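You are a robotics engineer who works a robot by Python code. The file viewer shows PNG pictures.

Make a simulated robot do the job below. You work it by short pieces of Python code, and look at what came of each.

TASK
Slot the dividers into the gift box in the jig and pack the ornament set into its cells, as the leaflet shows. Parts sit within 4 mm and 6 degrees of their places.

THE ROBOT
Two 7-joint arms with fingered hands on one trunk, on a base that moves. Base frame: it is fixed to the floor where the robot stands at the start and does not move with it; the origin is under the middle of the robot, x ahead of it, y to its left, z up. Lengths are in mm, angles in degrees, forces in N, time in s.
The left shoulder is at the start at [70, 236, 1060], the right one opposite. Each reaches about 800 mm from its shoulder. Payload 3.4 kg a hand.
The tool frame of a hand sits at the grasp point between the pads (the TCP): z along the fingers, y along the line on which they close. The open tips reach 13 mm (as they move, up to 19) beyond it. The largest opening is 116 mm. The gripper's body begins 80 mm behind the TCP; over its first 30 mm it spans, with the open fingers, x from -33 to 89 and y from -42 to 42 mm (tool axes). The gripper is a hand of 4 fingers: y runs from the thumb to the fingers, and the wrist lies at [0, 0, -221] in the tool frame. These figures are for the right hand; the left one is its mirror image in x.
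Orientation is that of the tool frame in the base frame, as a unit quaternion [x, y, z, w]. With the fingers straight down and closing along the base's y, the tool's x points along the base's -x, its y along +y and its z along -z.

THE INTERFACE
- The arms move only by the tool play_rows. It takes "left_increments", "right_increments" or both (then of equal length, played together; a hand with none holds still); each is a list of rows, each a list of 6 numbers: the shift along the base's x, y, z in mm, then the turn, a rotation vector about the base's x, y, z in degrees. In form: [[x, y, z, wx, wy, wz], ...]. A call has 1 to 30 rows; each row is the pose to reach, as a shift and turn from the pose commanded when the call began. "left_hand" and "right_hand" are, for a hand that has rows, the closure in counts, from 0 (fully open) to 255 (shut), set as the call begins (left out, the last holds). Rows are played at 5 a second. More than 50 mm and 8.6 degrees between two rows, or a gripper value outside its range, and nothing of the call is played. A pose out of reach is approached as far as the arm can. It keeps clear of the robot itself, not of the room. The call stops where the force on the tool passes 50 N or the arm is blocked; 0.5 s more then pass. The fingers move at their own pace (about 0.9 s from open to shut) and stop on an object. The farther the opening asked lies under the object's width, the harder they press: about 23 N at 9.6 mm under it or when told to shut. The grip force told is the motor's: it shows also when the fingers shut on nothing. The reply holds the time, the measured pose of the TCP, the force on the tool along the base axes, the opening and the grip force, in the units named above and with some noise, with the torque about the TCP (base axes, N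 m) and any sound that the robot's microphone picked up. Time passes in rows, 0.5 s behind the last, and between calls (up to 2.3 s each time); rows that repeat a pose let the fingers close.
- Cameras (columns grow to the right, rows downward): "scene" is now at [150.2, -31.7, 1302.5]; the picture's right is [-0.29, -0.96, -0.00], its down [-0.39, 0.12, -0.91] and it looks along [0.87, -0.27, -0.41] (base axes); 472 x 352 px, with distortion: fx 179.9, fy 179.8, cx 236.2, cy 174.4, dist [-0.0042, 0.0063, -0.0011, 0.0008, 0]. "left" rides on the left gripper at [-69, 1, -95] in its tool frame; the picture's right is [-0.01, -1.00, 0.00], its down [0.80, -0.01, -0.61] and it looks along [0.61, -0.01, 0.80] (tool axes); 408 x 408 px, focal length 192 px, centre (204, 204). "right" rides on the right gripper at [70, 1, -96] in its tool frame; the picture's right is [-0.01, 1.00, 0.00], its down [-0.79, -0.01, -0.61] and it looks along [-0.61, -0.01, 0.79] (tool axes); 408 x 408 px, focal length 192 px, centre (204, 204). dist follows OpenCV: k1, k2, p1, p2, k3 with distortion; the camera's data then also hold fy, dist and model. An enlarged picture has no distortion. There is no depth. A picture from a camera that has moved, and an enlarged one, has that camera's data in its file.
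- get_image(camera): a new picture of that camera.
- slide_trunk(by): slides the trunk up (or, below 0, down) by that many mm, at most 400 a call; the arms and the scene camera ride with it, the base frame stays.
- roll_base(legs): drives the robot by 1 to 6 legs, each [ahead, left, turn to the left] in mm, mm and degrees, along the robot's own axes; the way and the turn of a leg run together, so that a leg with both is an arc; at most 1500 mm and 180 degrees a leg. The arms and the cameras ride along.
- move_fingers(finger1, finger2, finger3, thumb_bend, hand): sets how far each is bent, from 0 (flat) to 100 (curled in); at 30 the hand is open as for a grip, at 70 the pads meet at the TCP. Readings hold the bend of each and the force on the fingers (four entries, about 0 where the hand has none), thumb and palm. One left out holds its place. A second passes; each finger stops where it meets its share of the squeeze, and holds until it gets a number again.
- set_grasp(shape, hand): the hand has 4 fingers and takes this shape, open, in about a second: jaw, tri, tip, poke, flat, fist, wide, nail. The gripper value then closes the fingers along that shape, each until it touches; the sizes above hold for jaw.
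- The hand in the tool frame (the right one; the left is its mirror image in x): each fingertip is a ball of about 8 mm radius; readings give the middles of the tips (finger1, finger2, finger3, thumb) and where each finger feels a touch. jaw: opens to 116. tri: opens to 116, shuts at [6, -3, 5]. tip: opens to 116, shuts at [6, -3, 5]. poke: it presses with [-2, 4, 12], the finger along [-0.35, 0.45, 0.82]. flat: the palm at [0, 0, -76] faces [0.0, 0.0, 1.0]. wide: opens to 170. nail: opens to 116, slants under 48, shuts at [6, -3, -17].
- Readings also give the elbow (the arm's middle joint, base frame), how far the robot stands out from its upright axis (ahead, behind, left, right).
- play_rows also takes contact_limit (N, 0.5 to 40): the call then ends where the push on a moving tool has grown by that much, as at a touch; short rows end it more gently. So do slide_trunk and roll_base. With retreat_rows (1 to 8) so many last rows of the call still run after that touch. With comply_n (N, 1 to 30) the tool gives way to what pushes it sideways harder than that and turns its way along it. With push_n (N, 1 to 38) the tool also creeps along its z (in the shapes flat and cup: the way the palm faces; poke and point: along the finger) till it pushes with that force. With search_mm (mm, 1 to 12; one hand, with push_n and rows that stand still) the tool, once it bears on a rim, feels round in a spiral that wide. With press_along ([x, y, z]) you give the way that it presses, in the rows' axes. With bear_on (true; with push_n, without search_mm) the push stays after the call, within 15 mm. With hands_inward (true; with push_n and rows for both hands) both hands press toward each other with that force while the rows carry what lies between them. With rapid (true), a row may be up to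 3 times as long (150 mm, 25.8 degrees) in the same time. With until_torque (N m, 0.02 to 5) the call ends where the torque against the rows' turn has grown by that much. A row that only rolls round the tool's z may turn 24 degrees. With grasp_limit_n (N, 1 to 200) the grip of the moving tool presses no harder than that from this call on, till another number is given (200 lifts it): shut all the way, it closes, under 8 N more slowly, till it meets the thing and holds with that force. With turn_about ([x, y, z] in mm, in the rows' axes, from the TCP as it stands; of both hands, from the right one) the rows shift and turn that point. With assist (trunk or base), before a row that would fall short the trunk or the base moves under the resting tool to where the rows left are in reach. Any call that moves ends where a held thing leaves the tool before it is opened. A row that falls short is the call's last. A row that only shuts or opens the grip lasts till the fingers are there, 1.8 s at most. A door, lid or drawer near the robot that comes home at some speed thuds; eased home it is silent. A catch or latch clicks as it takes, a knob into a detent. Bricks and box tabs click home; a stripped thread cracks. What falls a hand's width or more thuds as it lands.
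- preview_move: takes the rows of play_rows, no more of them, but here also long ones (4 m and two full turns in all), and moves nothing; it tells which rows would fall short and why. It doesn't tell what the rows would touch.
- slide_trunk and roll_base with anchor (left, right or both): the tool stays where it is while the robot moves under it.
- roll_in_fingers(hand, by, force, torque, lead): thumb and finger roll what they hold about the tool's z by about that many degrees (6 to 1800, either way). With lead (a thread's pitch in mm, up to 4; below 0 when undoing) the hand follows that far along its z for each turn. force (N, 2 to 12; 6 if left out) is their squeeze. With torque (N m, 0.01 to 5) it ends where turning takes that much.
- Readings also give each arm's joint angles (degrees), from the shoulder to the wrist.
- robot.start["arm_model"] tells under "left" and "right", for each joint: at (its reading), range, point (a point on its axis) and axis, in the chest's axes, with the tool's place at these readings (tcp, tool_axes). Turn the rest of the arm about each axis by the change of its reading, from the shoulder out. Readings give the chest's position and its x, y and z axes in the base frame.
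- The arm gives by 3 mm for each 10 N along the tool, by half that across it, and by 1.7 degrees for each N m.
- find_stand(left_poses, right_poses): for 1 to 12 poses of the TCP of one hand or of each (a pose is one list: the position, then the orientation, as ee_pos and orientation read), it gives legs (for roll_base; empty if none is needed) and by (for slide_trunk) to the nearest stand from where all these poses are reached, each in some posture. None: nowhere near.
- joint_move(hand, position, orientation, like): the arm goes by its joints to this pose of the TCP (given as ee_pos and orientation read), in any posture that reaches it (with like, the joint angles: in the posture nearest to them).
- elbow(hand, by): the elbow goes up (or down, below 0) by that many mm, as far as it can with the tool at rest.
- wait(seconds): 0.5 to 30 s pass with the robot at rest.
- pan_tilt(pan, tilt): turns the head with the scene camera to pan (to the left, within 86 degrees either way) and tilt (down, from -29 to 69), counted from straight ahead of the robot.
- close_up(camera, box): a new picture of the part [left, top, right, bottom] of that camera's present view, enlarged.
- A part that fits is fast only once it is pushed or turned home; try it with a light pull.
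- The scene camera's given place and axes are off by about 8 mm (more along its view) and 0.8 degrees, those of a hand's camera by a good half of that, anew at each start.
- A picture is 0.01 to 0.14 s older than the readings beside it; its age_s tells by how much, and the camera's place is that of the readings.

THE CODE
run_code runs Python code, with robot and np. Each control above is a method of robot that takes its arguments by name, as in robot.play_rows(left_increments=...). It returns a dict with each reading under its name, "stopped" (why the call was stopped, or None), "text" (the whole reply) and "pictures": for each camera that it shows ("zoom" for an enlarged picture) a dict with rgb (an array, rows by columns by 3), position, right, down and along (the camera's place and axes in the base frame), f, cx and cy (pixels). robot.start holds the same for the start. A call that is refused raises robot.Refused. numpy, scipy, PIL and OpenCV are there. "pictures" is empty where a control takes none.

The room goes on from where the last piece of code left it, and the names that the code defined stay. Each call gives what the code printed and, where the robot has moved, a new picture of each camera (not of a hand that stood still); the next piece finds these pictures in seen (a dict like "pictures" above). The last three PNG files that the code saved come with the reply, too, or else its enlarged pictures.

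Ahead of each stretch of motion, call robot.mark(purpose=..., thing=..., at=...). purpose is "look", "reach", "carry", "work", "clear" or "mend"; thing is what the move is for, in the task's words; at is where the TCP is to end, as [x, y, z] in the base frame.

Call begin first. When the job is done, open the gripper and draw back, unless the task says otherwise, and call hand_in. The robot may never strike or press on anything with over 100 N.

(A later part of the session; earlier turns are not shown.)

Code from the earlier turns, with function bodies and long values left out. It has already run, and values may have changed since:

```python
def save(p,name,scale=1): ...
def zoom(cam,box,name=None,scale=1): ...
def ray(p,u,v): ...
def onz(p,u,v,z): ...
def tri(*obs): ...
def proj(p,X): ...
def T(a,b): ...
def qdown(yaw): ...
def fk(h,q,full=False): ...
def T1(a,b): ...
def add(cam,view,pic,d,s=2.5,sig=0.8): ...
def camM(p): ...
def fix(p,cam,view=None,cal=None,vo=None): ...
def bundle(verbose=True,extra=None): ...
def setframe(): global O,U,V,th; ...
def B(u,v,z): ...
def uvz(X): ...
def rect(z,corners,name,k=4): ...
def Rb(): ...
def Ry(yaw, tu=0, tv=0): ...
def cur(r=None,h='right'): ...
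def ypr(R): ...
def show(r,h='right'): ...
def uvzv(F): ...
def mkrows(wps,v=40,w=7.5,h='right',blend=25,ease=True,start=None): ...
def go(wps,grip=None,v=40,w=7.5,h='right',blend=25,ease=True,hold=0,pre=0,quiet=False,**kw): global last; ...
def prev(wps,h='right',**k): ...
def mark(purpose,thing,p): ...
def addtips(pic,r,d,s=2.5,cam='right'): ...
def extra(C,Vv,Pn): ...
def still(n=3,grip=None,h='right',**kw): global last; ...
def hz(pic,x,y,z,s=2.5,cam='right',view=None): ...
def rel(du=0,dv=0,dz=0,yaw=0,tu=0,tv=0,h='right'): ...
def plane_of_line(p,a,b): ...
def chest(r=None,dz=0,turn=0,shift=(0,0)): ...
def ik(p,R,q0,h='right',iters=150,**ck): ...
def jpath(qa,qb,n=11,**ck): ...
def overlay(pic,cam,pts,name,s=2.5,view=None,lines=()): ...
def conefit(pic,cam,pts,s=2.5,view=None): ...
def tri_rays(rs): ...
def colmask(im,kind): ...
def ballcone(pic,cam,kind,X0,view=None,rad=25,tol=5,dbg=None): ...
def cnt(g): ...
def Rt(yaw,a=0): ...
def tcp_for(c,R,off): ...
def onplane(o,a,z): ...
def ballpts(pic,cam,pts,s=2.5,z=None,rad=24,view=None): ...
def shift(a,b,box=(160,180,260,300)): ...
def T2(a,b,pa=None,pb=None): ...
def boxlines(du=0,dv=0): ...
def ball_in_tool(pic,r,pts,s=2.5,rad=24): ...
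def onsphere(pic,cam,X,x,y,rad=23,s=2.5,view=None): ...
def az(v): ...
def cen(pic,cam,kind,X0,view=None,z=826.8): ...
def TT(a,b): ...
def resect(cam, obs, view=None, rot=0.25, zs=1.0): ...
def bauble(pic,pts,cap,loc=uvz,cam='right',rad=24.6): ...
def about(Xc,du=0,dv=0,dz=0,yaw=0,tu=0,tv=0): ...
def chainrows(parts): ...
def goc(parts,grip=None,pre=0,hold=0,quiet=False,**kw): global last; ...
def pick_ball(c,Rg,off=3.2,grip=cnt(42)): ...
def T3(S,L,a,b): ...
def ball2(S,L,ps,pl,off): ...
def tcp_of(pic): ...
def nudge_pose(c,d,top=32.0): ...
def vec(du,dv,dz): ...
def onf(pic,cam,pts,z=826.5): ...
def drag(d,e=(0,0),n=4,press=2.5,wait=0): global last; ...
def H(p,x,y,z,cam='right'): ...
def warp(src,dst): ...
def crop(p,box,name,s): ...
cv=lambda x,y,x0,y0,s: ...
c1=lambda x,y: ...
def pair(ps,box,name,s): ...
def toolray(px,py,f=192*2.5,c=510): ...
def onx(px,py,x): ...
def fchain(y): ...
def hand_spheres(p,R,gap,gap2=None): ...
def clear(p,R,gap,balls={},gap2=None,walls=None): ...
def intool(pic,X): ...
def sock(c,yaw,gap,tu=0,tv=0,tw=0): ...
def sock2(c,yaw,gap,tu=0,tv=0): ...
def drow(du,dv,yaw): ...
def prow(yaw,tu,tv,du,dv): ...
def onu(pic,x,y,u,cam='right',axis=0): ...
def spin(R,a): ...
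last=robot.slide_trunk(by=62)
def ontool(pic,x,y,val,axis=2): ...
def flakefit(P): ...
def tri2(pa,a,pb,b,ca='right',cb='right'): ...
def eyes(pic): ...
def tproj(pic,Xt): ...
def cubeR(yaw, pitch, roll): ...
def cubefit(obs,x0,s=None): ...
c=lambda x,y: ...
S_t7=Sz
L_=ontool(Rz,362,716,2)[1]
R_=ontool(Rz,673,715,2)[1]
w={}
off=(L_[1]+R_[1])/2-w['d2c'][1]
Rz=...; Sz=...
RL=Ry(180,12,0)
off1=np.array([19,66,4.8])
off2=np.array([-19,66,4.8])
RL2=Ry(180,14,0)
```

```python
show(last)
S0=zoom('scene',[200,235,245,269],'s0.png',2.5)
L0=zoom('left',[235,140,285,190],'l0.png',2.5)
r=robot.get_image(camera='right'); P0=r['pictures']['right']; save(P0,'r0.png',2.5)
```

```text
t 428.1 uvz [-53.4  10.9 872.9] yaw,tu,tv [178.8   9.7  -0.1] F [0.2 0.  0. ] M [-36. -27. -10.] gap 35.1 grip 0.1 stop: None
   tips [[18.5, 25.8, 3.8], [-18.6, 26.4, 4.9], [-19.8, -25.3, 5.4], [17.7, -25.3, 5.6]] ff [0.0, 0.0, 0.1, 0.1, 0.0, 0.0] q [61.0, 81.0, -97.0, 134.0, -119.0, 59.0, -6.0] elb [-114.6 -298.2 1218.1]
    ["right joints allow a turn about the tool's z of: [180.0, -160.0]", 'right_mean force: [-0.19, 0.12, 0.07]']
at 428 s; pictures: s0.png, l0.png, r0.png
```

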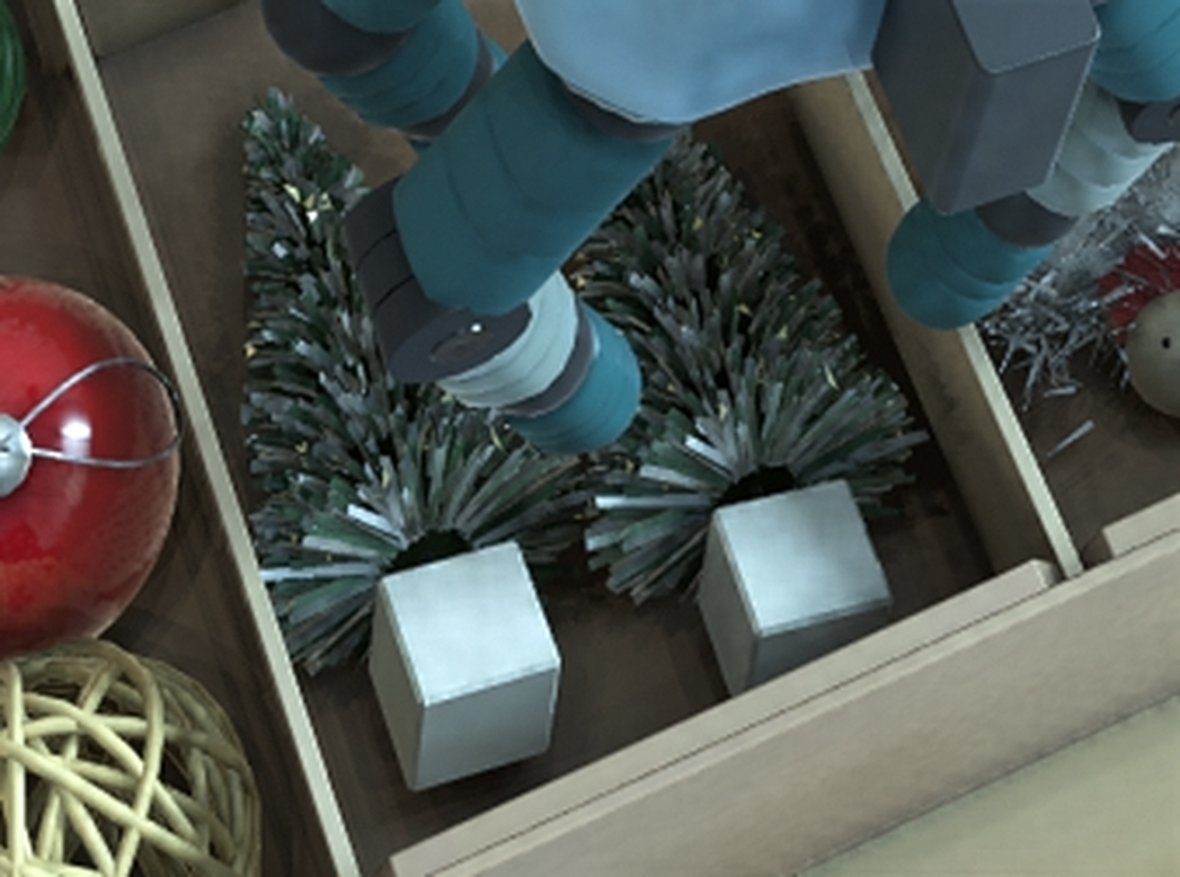

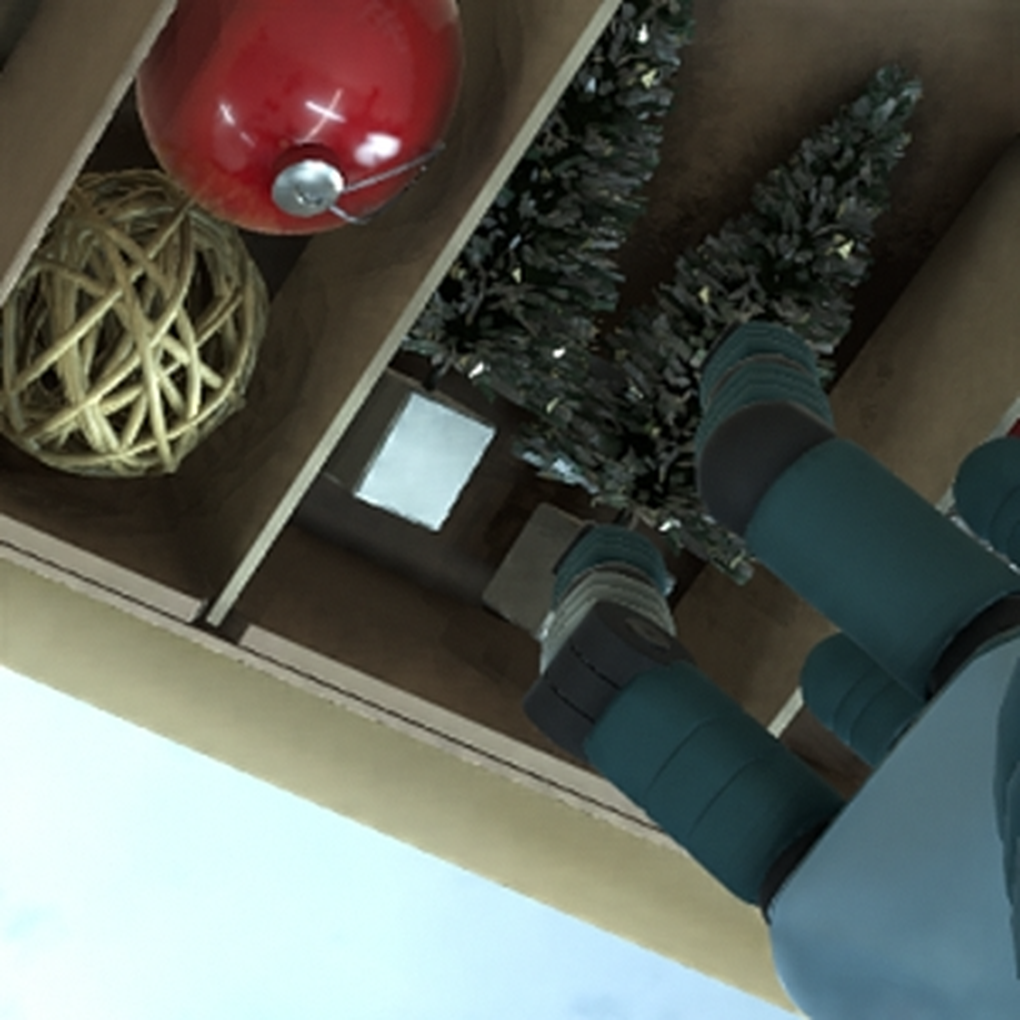

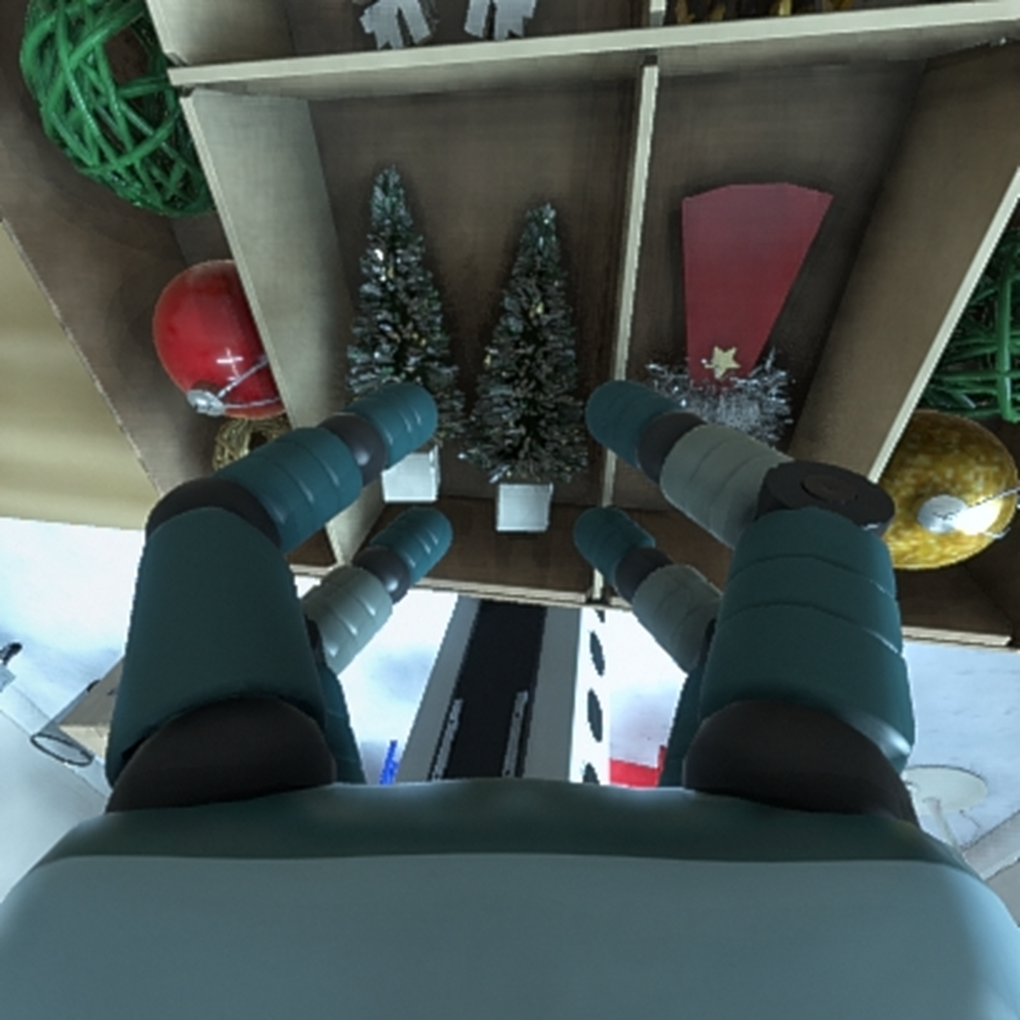

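```python
RL=Ry(180,12,0); off1=np.array([19,66,4.8]); off2=np.array([-19,66,4.8])
tA=tcp_for((-89.3,38,820),RL,off1); print(tA)
zax=uvzv(RL.apply([0,0,1])); print(zax)
up=lambda t,s: tuple(np.array(t)-zax*s)
mark('mend','second tree',tA)
go([((-68,30,903),Ry(179.5,10.5,0))],v=30,quiet=True)
go([(up(tA,62),RL),(up(tA,34),RL)],grip=0,v=22,blend=12,contact_limit=3)
S1=zoom('scene',[200,235,245,269],'s1.png',2.5)
L1=zoom('left',[235,140,285,190],'l1.png',2.5)
r=robot.get_image(camera='right'); P1=r['pictures']['right']; save(P1,'r1.png',2.5)
```

```text
(np.float64(-108.3), np.float64(101.55976553250593), np.float64(838.4172800774944))
[-0.   0.2 -1. ]
t 433.5 uvz [-109.1   93.   870.9] yaw,tu,tv [179.9  11.9  -0.3] F [-0.1 -0.8  0.1] M [ -9.  49. -30.] gap 115.3 grip 0.0 stop: None
   tips [[19.2, 66.0, 4.9], [-19.4, 66.1, 4.9], [-18.5, -64.6, 4.9], [17.5, -66.4, 5.7]] ff [0.0, 0.0, 0.1, 0.1, 0.0, 0.0] q [59.0, 63.0, -98.0, 137.0, -130.0, 66.0, 15.0] elb [ -68.8 -240.8 1175.8]
    ["right joints allow a turn about the tool's z of: [210.0, -210.0]"]
at 434 s; pictures: scene, right, s1.png, l1.png, r1.png
```

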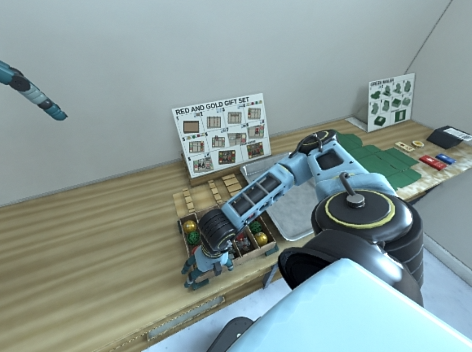

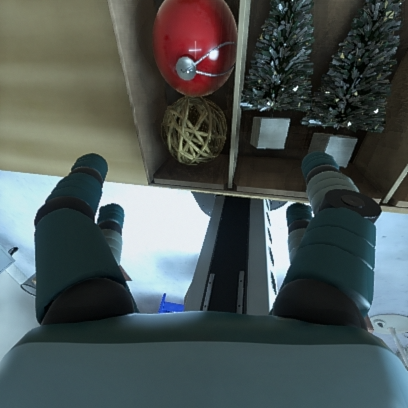

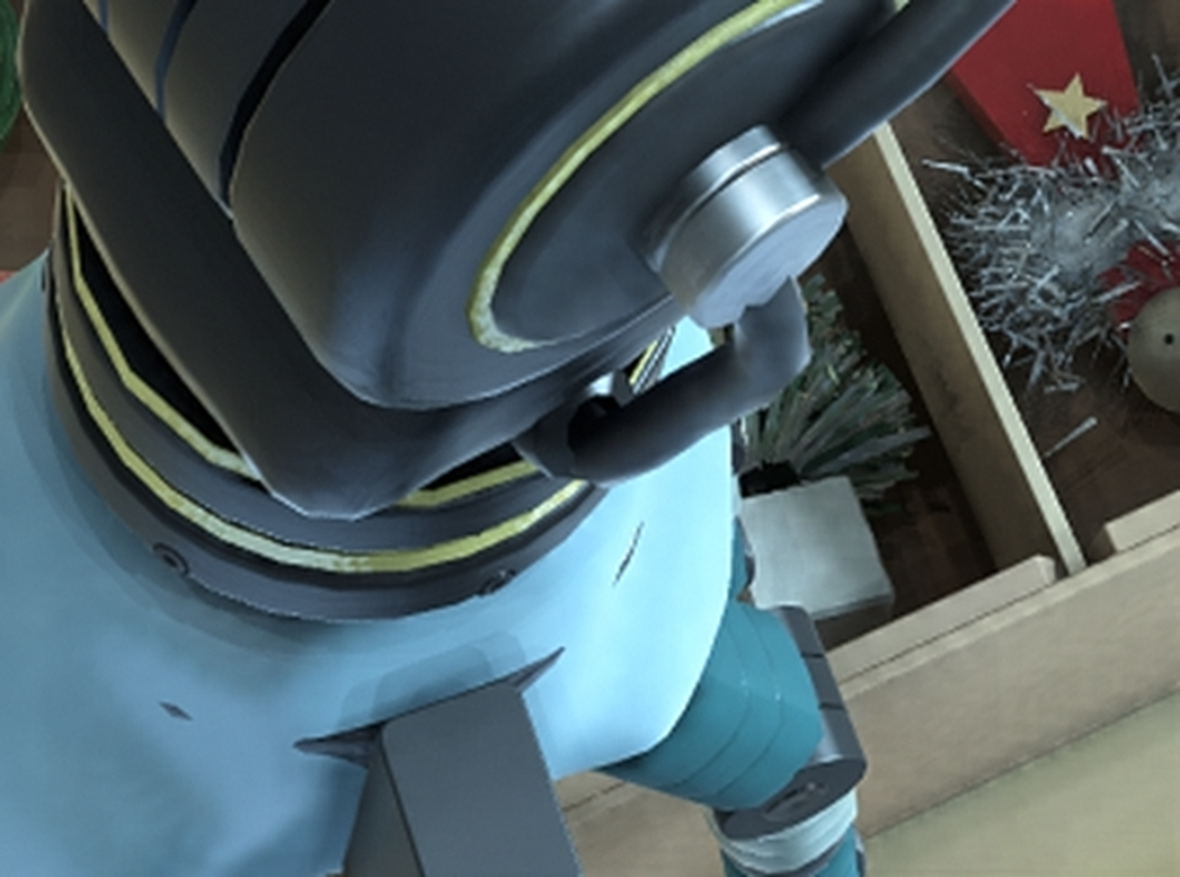

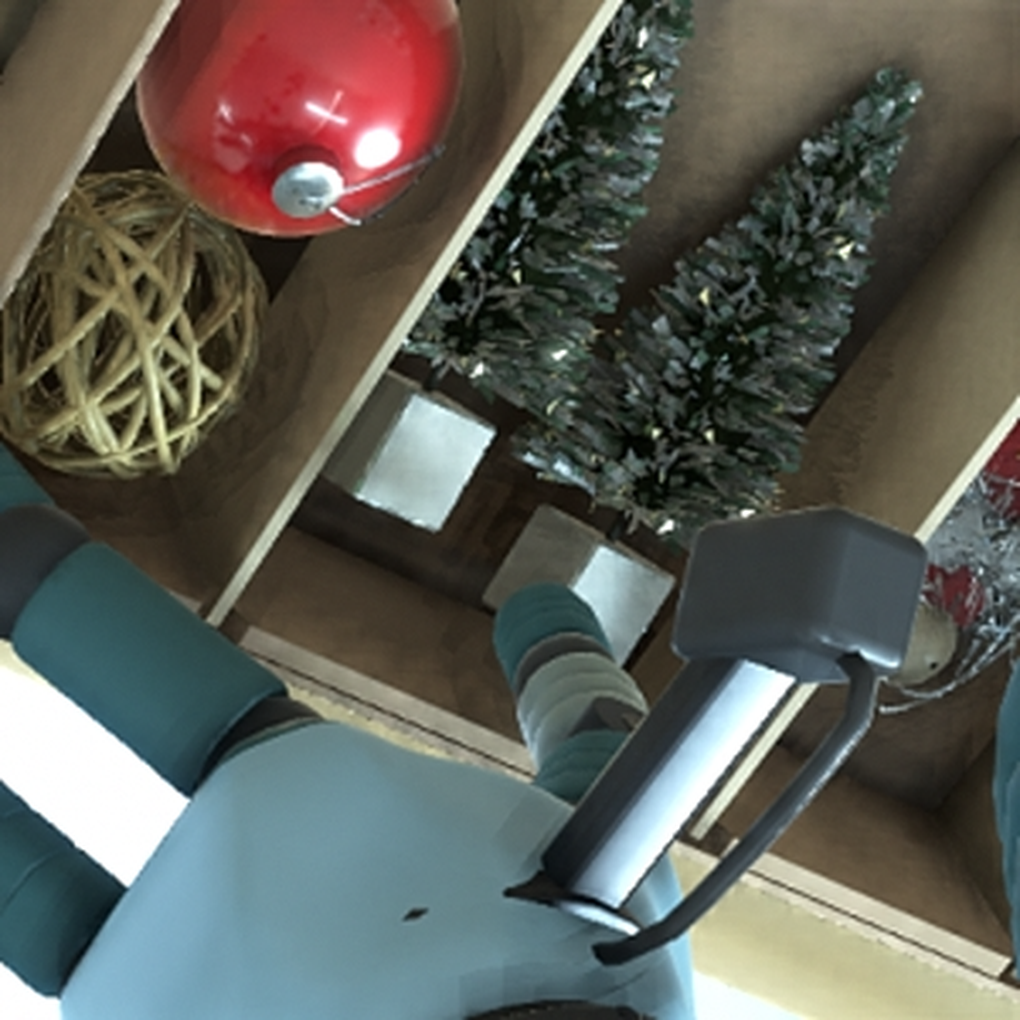

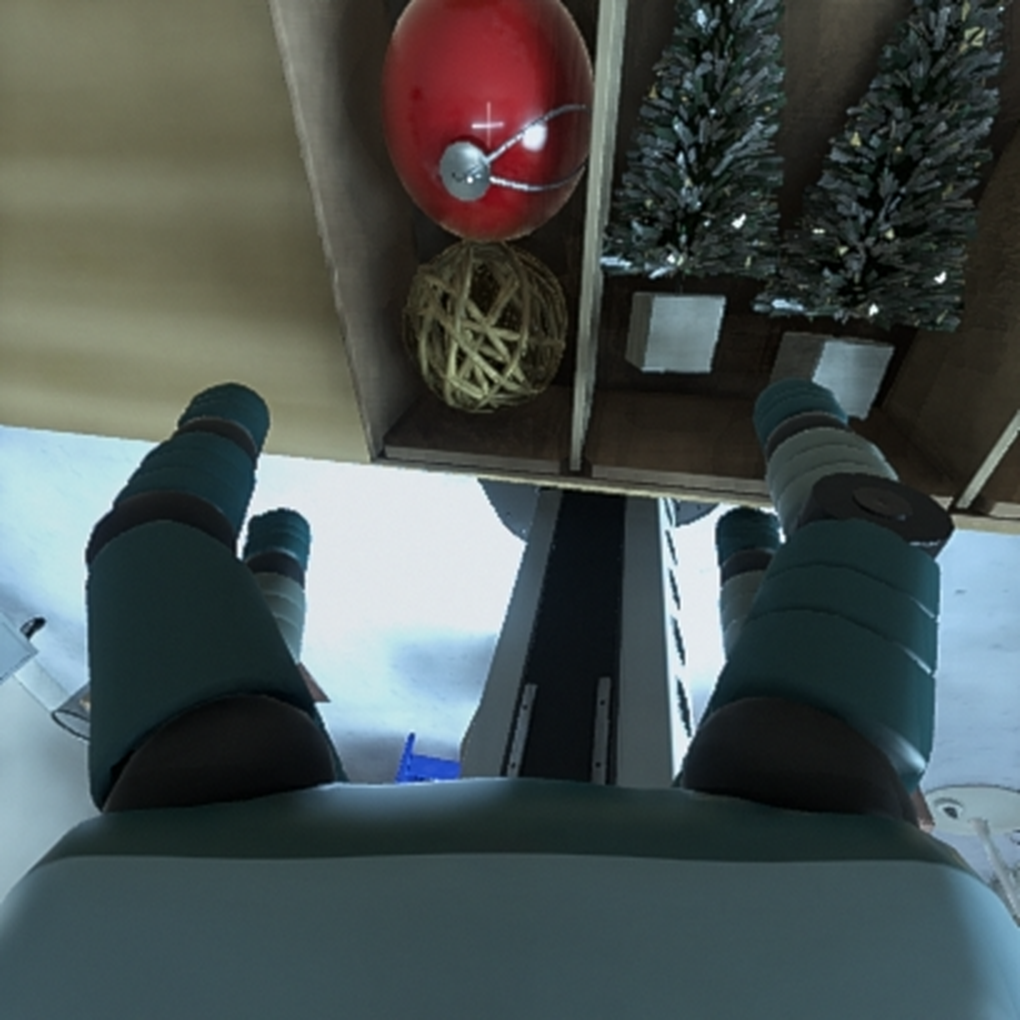

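```python
def TLR(L,P,a,b): return tri((fix(L,'left'),a[0]/2.5,a[1]/2.5),(fix(P,'right'),b[0]/2.5,b[1]/2.5))
for n,a,b in [('tip',(551,634),(801,421)),('c2 FL top',(600,543),(826,337)),('c2 FL bot',(543,503),(783,333)),('c2 FR top',(674,580),(893,346)),('c1 FR top',(495,430),(725,297)),('c1 OR top',(440,531),(710,373)),('c1 FL top',(414,391),(653,293)),('liner corner',(240,645),(590,468))]:
    print(n,TLR(L1,P1,a,b))
p,R=cur(); print('tip by readings',uvz(p+R.apply(off1)),'f2',uvz(p+R.apply(off2)))
print('liner by right',H(P1,700/2.5,474/2.5,854.2),H(P1,900/2.5,497/2.5,854.2),'outer',H(P1,700/2.5,492/2.5,855.2))
print('c2 by right',H(P1,826/2.5,337/2.5,832.2),H(P1,893/2.5,346/2.5,828.2),H(P1,783/2.5,333/2.5,815),'c1',H(P1,725/2.5,297/2.5,828.2),H(P1,710/2.5,373/2.5,832.4))
print('d1',H(P1,577/2.5,465/2.5,853.8),'d2',H(P1,965/2.5,503/2.5,853.8))
```

```text
tip (array([ 828.6, -174.4,  862.4]), [0.0, 0.0])
c2 FL top (array([ 842.9, -178.6,  854.9]), [0.7, 0.7])
c2 FL bot (array([ 838.7, -175.5,  834.6]), [0.0, 0.0])
c2 FR top (array([ 854. , -175.2,  892.3]), [0.3, 0.3])
c1 FR top (array([ 849.9, -161.3,  838.1]), [0.1, 0.1])
c1 OR top (array([ 833. , -158.2,  841.9]), [0.3, 0.3])
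c1 FL top (array([ 853.8, -145. ,  840.7]), [0.1, 0.1])
liner corner (array([ 814.1, -128.3,  856.7]), [2.1, 2.1])
tip by readings [-90.2  29.4 852.7] f2 [-128.2   29.5  852.5]
liner by right [-46.5 151.  854.2] [-48.  132.4 854.2] outer [-47.7 150.8 855.2]
c2 by right [-36.7 148.6 832.2] [-37.5 143.7 828.2] [-36. 163. 815.] c1 [-33.4 160.9 828.2] [-39.4 161.8 832.4]
d1 [-45.9 163.4 853.8] d2 [-48.4 126.7 853.8]
at 434 s; pictures: none, as the robot has not moved
```

```python
print('liner by right',H(P1,700,474,854.2),H(P1,900,497,854.2),'outer',H(P1,700,492,855.2))
print('c2 by right',H(P1,826,337,832.2),H(P1,893,346,828.2),H(P1,783,333,815),'c1',H(P1,725,297,828.2),H(P1,710,373,832.4))
print('d1',H(P1,577,465,853.8),'d2',H(P1,965,503,853.8),'tip',H(P1,801,421,852.7))
print('left: c2',H(L1,600,543,832.2,'left'),H(L1,674,580,828.2,'left'),H(L1,543,503,815,'left'),'c1',H(L1,495,430,828.2,'left'),H(L1,440,531,832.4,'left'),'tip',H(L1,551,634,852.7,'left'),'d1',H(L1,215,622,853.8,'left'),'d2',H(L1,700,835,853.8,'left'),'liner',H(L1,400,700,854.2,'left'))
```

```text
liner by right [-107.3   49.9  854.2] [-108.     3.4  854.2] outer [-112.2   48.9  855.2]
c2 by right [-77.7  24.5 832.2] [-80.2   7.2 828.2] [-82.2  29.4 815. ] c1 [-70.4  49.5 828.2] [-88.7  49.4 832.4]
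d1 [-108.7   81.6  853.8] d2 [-108.1  -10.6  853.8] tip [-91.2  30.8 852.7]
left: c2 [-79.3  21.4 832.2] [-80.7   4.2 828.2] [-82.3  25.7 815. ] c1 [-71.1  46.8 828.2] [-88.7  46.6 832.4] tip [-89.9  29.5 852.7] d1 [-110.9   80.3  853.8] d2 [-109.8  -14.3  853.8] liner [-109.8   45.6  854.2]
at 434 s; pictures: none, as the robot has not moved
```

```python
tA=(-108.0,102.3,838.8)
go([(tA,RL)],v=6,contact_limit=1.5)
if not last['stopped']:
    go([((-108.0,96.0,838.8),RL)],v=1.6,ease=False,contact_limit=1.5)
L2=zoom('left',[235,140,285,190],'l1.png',2.5)
r=robot.get_image(camera='right'); P2=r['pictures']['right']; save(P2,'r1.png',2.5)
```

```text
t 435.6 uvz [-110.   103.5  839.4] yaw,tu,tv [-179.6   11.9   -0.1] F [-0.5  0.  -1.1] M [ 8. 12. 10.] gap 115.3 grip 0.0 stop: None
   tips [[19.2, 66.0, 4.9], [-19.4, 66.1, 4.9], [-18.5, -64.6, 4.9], [17.5, -66.4, 5.7]] ff [0.0, 0.0, 0.0, 0.0, 0.1, 0.0] q [56.0, 59.0, -100.0, 131.0, -134.0, 63.0, 15.0] elb [ -65.5 -228.2 1155.3]
    ["right joints allow a turn about the tool's z of: [210.0, -210.0]"]
t 437.3 uvz [-107.4   96.5  838.3] yaw,tu,tv [179.8  12.2   0.5] F [-0.6  0.2  0.1] M [20.  4.  0.] gap 115.3 grip 0.0 stop: None
   tips [[19.2, 66.0, 4.9], [-19.4, 66.1, 4.9], [-18.5, -64.6, 4.9], [17.5, -66.4, 5.7]] ff [0.0, 0.0, 0.0, 0.1, 0.0, 0.0] q [56.0, 61.0, -100.0, 131.0, -133.0, 61.0, 14.0] elb [ -69.5 -231.3 1160.7]
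    ["right joints allow a turn about the tool's z of: [170.0, -210.0]"]
at 437 s; pictures: scene, right, l1.png, r1.png
```

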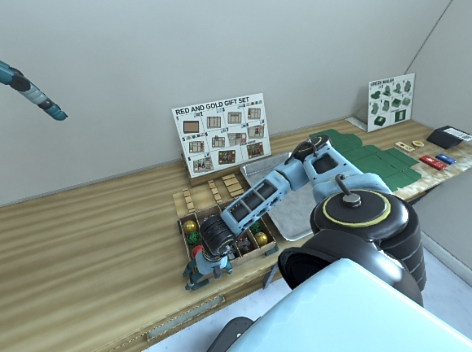

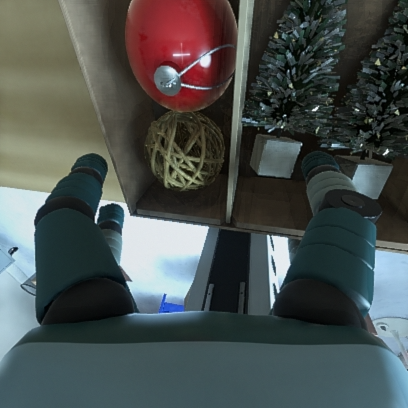

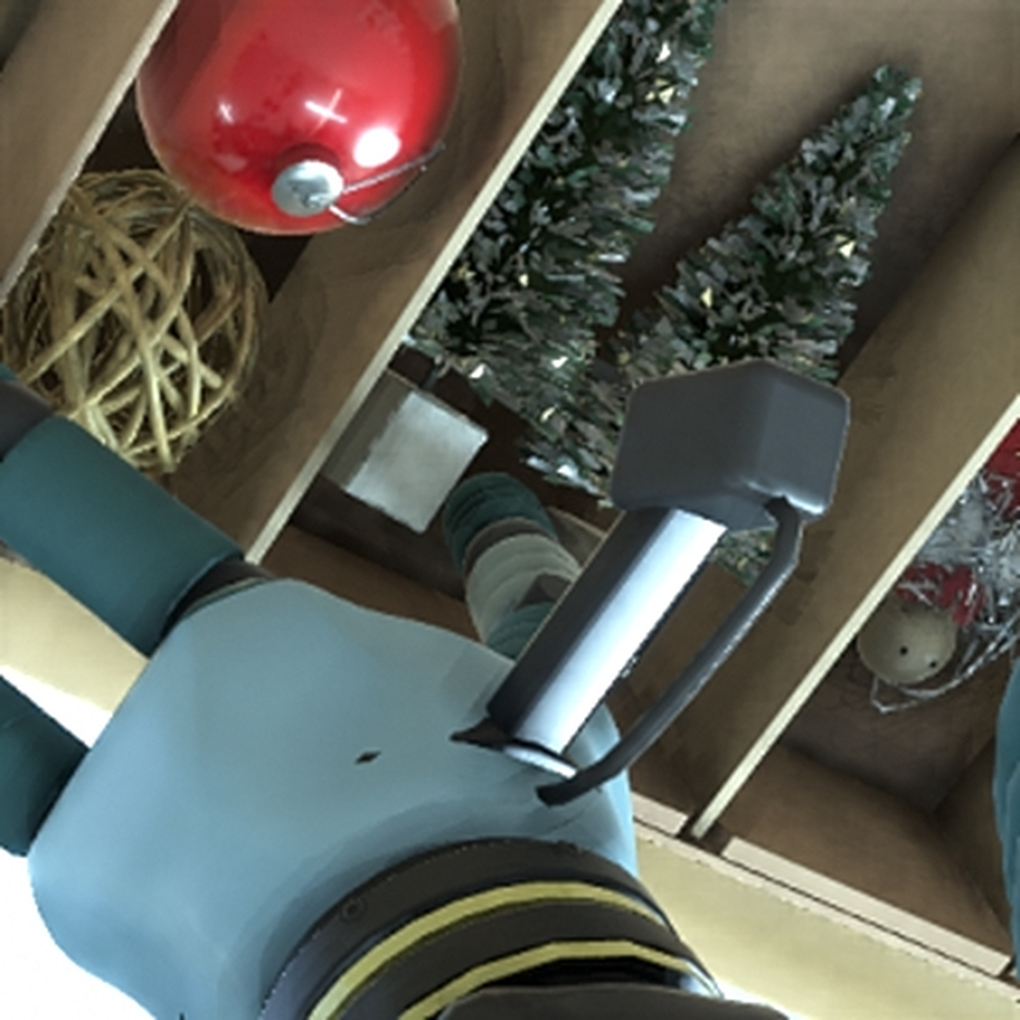

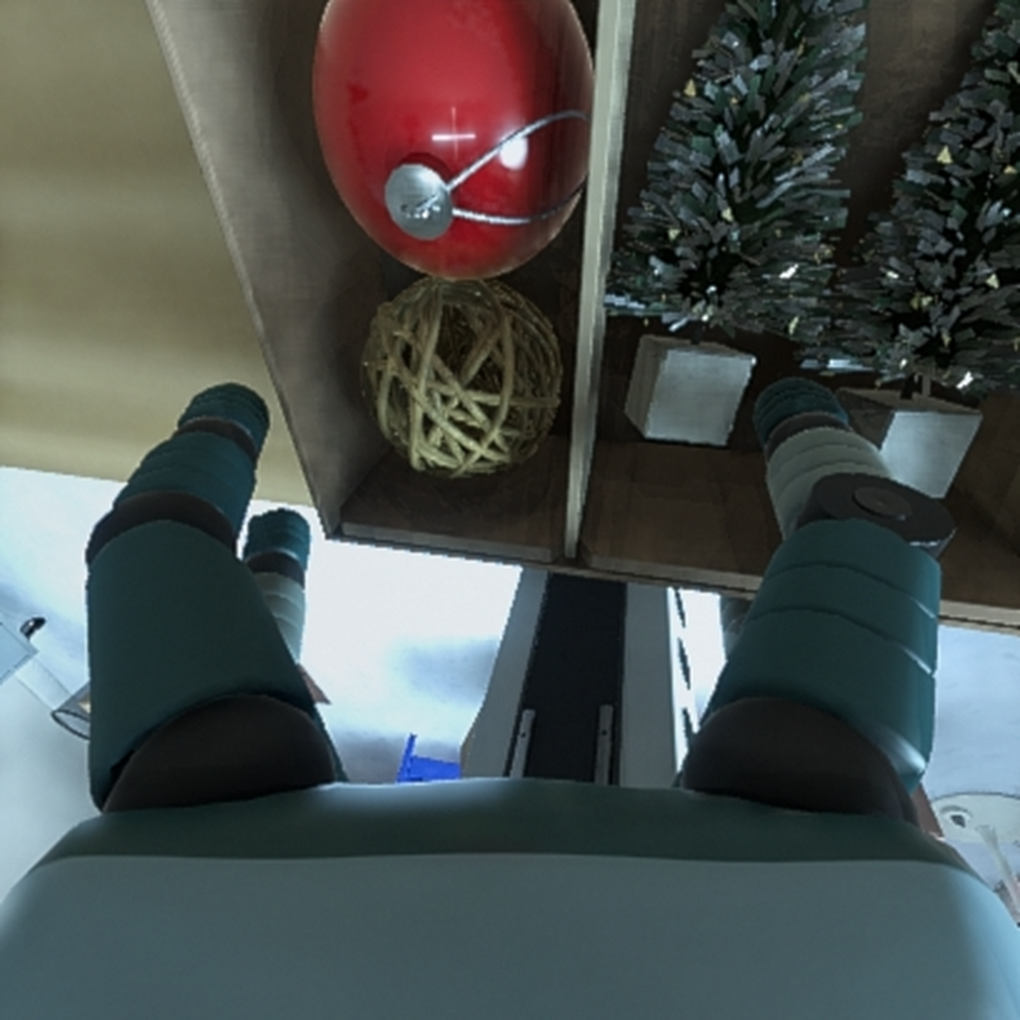

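```python
La=zoom('left',[240,120,300,180],'la.png',2.5)
print('c1 now',[H(L2,*q,z,'left') for q,z in [((414,388),832.2),((487,437),828.2),((424,533),832.4),((349,489),836)]])
print('c1 before',[H(L1,*q,z,'left') for q,z in [((414,391),832.2),((495,430),828.2),((440,531),832.4),((356,497),836)]])
print('right c1',[H(P2,*q,z) for q,z in [((667,344),832.2),((755,358),828.2),((724,445),832.4),((644,437),836)]], 'd1',H(P2,572,555,853.8))
print('right c2',[H(P2,*q,z) for q,z in [((896,410),832.2),((982,413),828.2),((838,388),815)]])
```

```text
c1 now [array([-69.6,  64.7, 832.2]), array([-72.8,  47.3, 828.2]), array([-90.2,  48.8, 832.4]), array([-87.7,  66. , 836. ])]
c1 before [array([-70. ,  64.4, 832.2]), array([-71.1,  46.8, 828.2]), array([-88.7,  46.6, 832.4]), array([-88.3,  64.1, 836. ])]
right c1 [array([-69.8,  66.3, 832.2]), array([-73. ,  48.1, 828.2]), array([-91.3,  50.1, 832.4]), array([-89.2,  67.9, 836. ])] d1 [-110.9   80.3  853.8]
right c2 [array([-80.1,  20.6, 832.2]), array([-81.1,   3.4, 828.2]), array([-83.2,  25.1, 815. ])]
at 437 s; pictures: la.png
```

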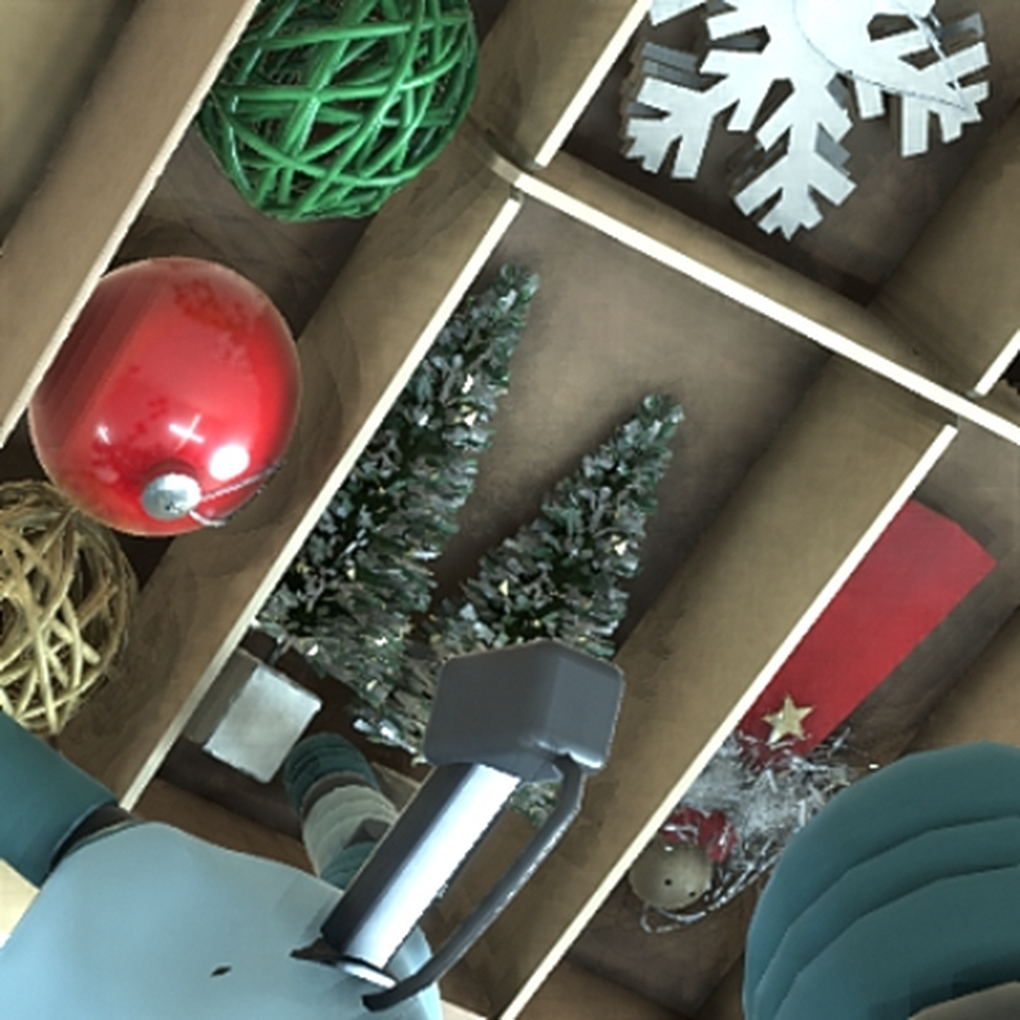

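```python
for z in (804.5,806,808):
    print(z,'tip1',H(La,522,268,z,'left'),'tip2',H(La,667,398,z,'left'))
print('cross',H(La,516,181,853.8,'left'),H(La,960,409,853.8,'left'),'d1',H(La,515,203,853.8,'left'),H(La,128,805,853.8,'left'),'d2',H(La,950,430,853.8,'left'))
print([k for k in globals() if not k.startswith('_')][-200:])
```

```text
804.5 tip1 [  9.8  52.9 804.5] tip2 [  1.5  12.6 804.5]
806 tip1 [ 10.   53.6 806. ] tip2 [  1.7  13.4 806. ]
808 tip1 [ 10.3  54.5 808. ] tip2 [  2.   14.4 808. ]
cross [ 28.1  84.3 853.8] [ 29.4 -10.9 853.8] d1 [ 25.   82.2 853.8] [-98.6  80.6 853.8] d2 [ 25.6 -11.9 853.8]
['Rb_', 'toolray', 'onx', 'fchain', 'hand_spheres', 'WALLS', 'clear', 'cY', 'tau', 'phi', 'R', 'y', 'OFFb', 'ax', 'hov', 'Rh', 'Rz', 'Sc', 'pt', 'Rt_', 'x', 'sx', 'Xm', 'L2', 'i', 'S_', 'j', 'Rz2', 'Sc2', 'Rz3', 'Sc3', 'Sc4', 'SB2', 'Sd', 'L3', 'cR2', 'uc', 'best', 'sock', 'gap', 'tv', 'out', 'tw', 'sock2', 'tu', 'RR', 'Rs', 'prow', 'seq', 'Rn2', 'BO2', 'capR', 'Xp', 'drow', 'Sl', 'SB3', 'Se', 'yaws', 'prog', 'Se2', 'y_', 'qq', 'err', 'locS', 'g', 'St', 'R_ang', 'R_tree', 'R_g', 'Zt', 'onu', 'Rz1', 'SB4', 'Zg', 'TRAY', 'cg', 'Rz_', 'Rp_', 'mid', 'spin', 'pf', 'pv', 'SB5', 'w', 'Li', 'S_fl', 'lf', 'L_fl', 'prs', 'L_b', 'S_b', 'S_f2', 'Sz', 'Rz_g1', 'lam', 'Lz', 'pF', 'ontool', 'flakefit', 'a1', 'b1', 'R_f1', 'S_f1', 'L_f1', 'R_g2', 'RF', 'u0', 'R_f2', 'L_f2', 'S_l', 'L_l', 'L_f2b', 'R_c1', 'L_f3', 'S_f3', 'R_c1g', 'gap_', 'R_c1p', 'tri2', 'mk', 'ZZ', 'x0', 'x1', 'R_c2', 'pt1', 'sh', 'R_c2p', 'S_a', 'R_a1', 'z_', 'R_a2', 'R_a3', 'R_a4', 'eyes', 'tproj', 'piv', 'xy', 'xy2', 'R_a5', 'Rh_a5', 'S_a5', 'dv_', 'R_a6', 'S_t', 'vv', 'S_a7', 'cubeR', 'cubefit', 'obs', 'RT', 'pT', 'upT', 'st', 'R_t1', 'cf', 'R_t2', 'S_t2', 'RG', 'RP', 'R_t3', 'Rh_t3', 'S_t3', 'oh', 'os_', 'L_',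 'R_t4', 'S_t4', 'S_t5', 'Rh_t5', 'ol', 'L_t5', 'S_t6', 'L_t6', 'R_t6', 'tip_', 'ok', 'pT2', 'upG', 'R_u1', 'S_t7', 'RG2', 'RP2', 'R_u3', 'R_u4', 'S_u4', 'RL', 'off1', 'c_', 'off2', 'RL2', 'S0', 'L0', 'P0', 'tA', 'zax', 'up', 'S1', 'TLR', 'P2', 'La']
at 437 s; pictures: none, as the robot has not moved
```

```python
go([rel(0,-3.0,-1.5)],v=1.0,ease=False,contact_limit=1.5)
L2=zoom('left',[240,120,300,180],'l1.png',2.5)
r=robot.get_image(camera='right'); P2=r['pictures']['right']; save(P2,'r1.png',2.5)
```

```text
t 438.5 uvz [-108.    94.4  837.2] yaw,tu,tv [179.8  12.2   0.5] F [ 0.3 -0.1  0.7] M [  0.   0. -10.] gap 115.3 grip 0.0 stop: None
   tips [[19.2, 66.0, 4.9], [-19.4, 66.1, 4.9], [-18.5, -64.6, 4.9], [17.5, -66.4, 5.7]] ff [0.0, 0.0, 0.1, 0.1, 0.0, 0.0] q [55.0, 62.0, -100.0, 132.0, -133.0, 61.0, 13.0] elb [ -70.6 -238.4 1161.6]
    ["right joints allow a turn about the tool's z of: [170.0, -210.0]"]
at 438 s; pictures: scene, l1.png, r1.png
```

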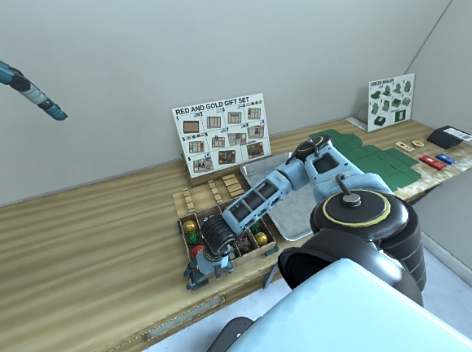

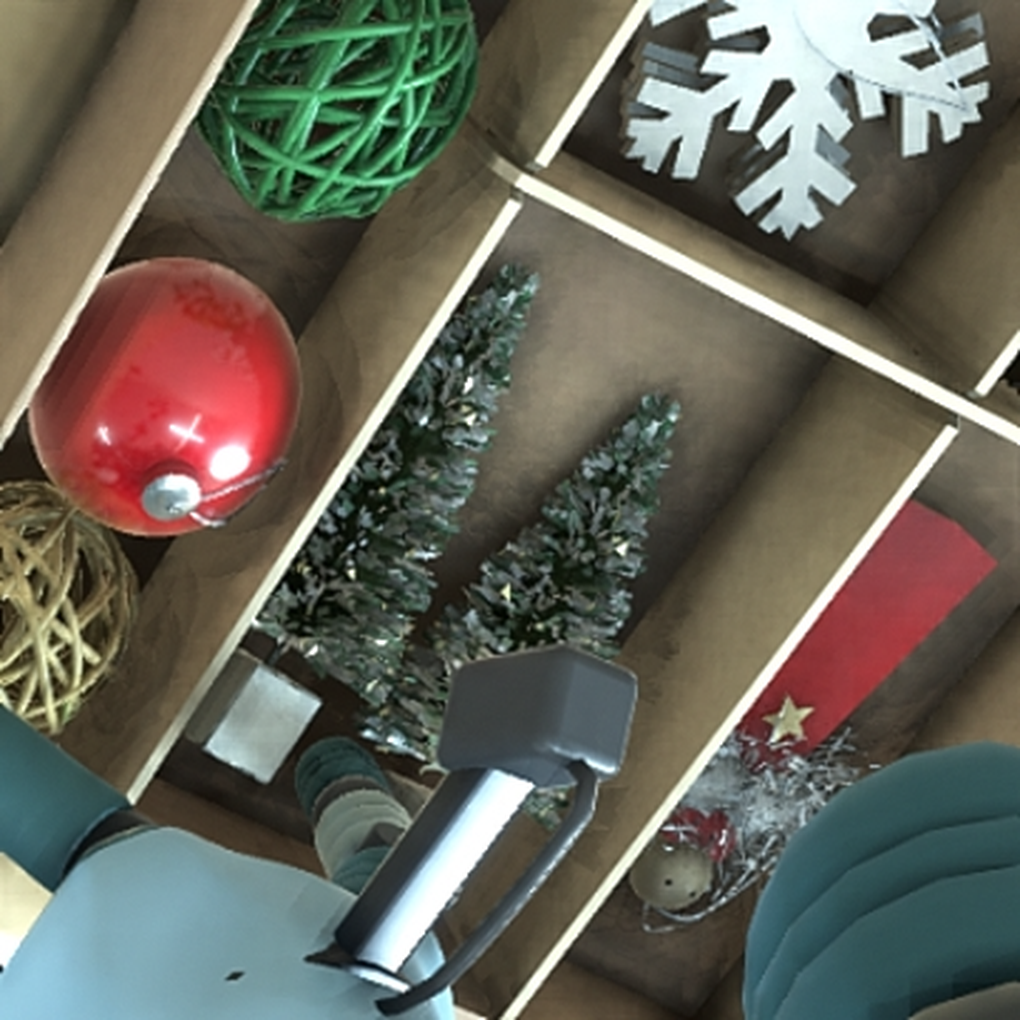

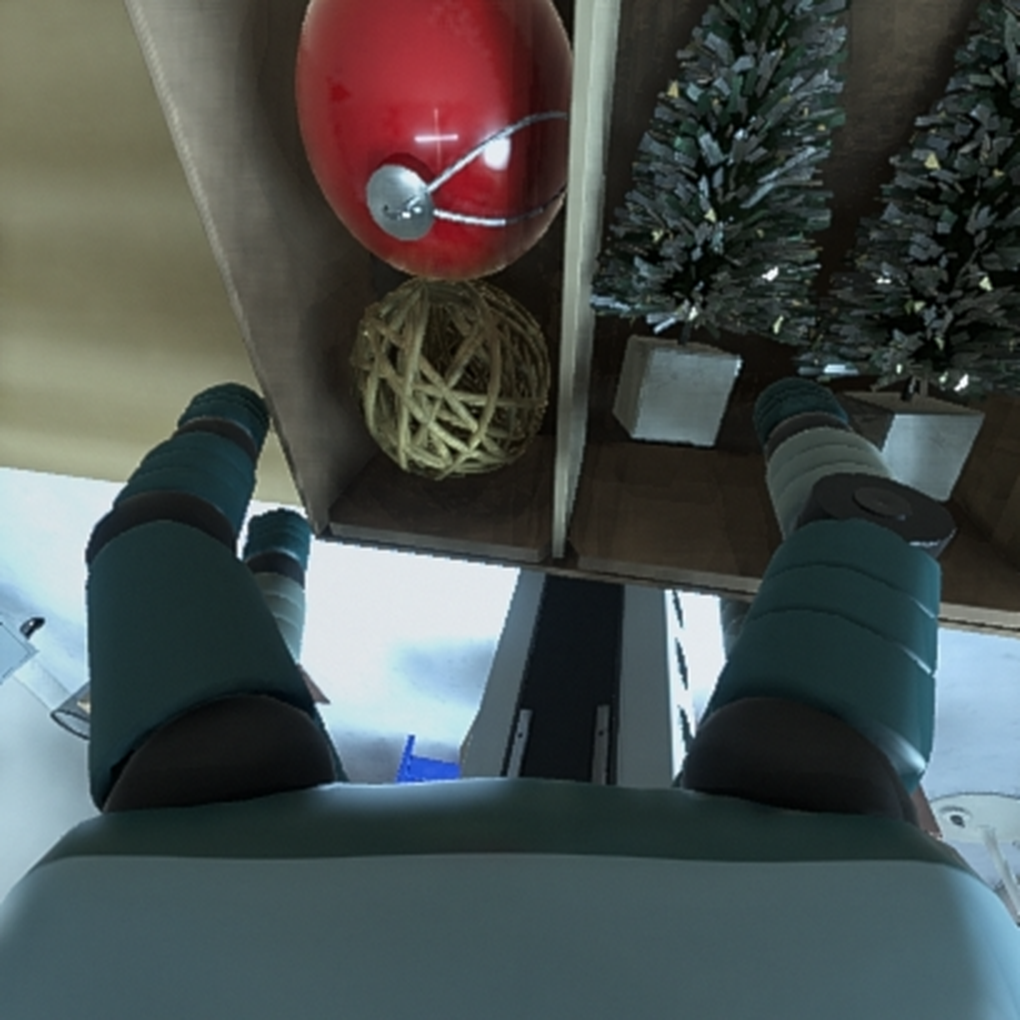

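```python
print('right c1',[H(P2,*q,z) for q,z in [((653,346),832.2),((742,359),828.2),((713,447),832.4),((632,438),836)]], 'd1',H(P2,559,555,853.8),H(P2,590,5,853.8))
print('right c2',[H(P2,*q,z) for q,z in [((896,413),832.2),((985,414),828.2),((948,501),832.4)]])
print('tip2',H(L2,665,397,806,'left'))
```

```text
right c1 [array([-68.4,  66.9, 832.2]), array([-71.3,  48.8, 828.2]), array([-89.6,  50.6, 832.4]), array([-87.3,  68.3, 836. ])] d1 [-108.3   80.9  853.8] [-23.2  81.4 853.8]
right c2 [array([-78.6,  19.1, 832.2]), array([-79.2,   1.9, 828.2]), array([-97.3,   1.5, 832.4])]
tip2 [  1.8  13.8 806. ]
at 438 s; pictures: none, as the robot has not moved
```

```python
go([rel(0,-1.8,0)],v=1.0,ease=False,contact_limit=1.5)
P2=robot.get_image(camera='right')['pictures']['right']; save(P2,'r0.png',2.5)
RL2=Ry(180,14,0)
tB=tcp_for((-86,10.3,843.5),RL2,off2); print(tB)
p0=uvz(cur()[0])
wp=[((p0[0]+0.5,p0[1]+2.0,p0[2]+4),RL),((p0[0]+0.5,p0[1]-1.0,p0[2]+26),RL),((p0[0]+2,p0[1]-5.0,p0[2]+56),Ry(180,13,0)),((tB[0],tB[1]-4,p0[2]+56),RL2),((tB[0],tB[1]-3,tB[2]+14),RL2)]
for w_ in wp+[(tB,RL2)]: print(np.round(w_[0],1),clear(w_[0],w_[1],115.3))
```

```text
t 439.3 uvz [-106.9   91.8  837.1] yaw,tu,tv [179.8  12.2   0.5] F [ 0.   0.8 -0.2] M [-23.  16. -30.] gap 115.3 grip 0.2 stop: None
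   tips [[19.2, 66.0, 4.9], [-19.4, 66.1, 4.9], [-18.5, -64.6, 4.9], [17.5, -66.4, 5.7]] ff [0.0, 0.0, 0.0, 0.1, 0.0, 0.0] q [55.0, 62.0, -100.0, 132.0, -133.0, 61.0, 13.0] elb [ -68.9 -237.8 1162. ]
    ["right joints allow a turn about the tool's z of: [170.0, -210.0]"]
(np.float64(-66.99999999999999), np.float64(73.17829283533736), np.float64(864.1242645957028))
[-106.4   93.8  841.1] {'frontwall': 3.0, 'frontliner': 3.1}
[-106.4   90.8  863.1] {'frontliner': 4.2, 'frontwall': 4.2}
[-104.9   86.8  893.1] {}
[-67.   69.2 893.1] {}
[-67.   70.2 878.1] {}
[-67.   73.2 864.1] {}
at 439 s; pictures: scene, r0.png
```

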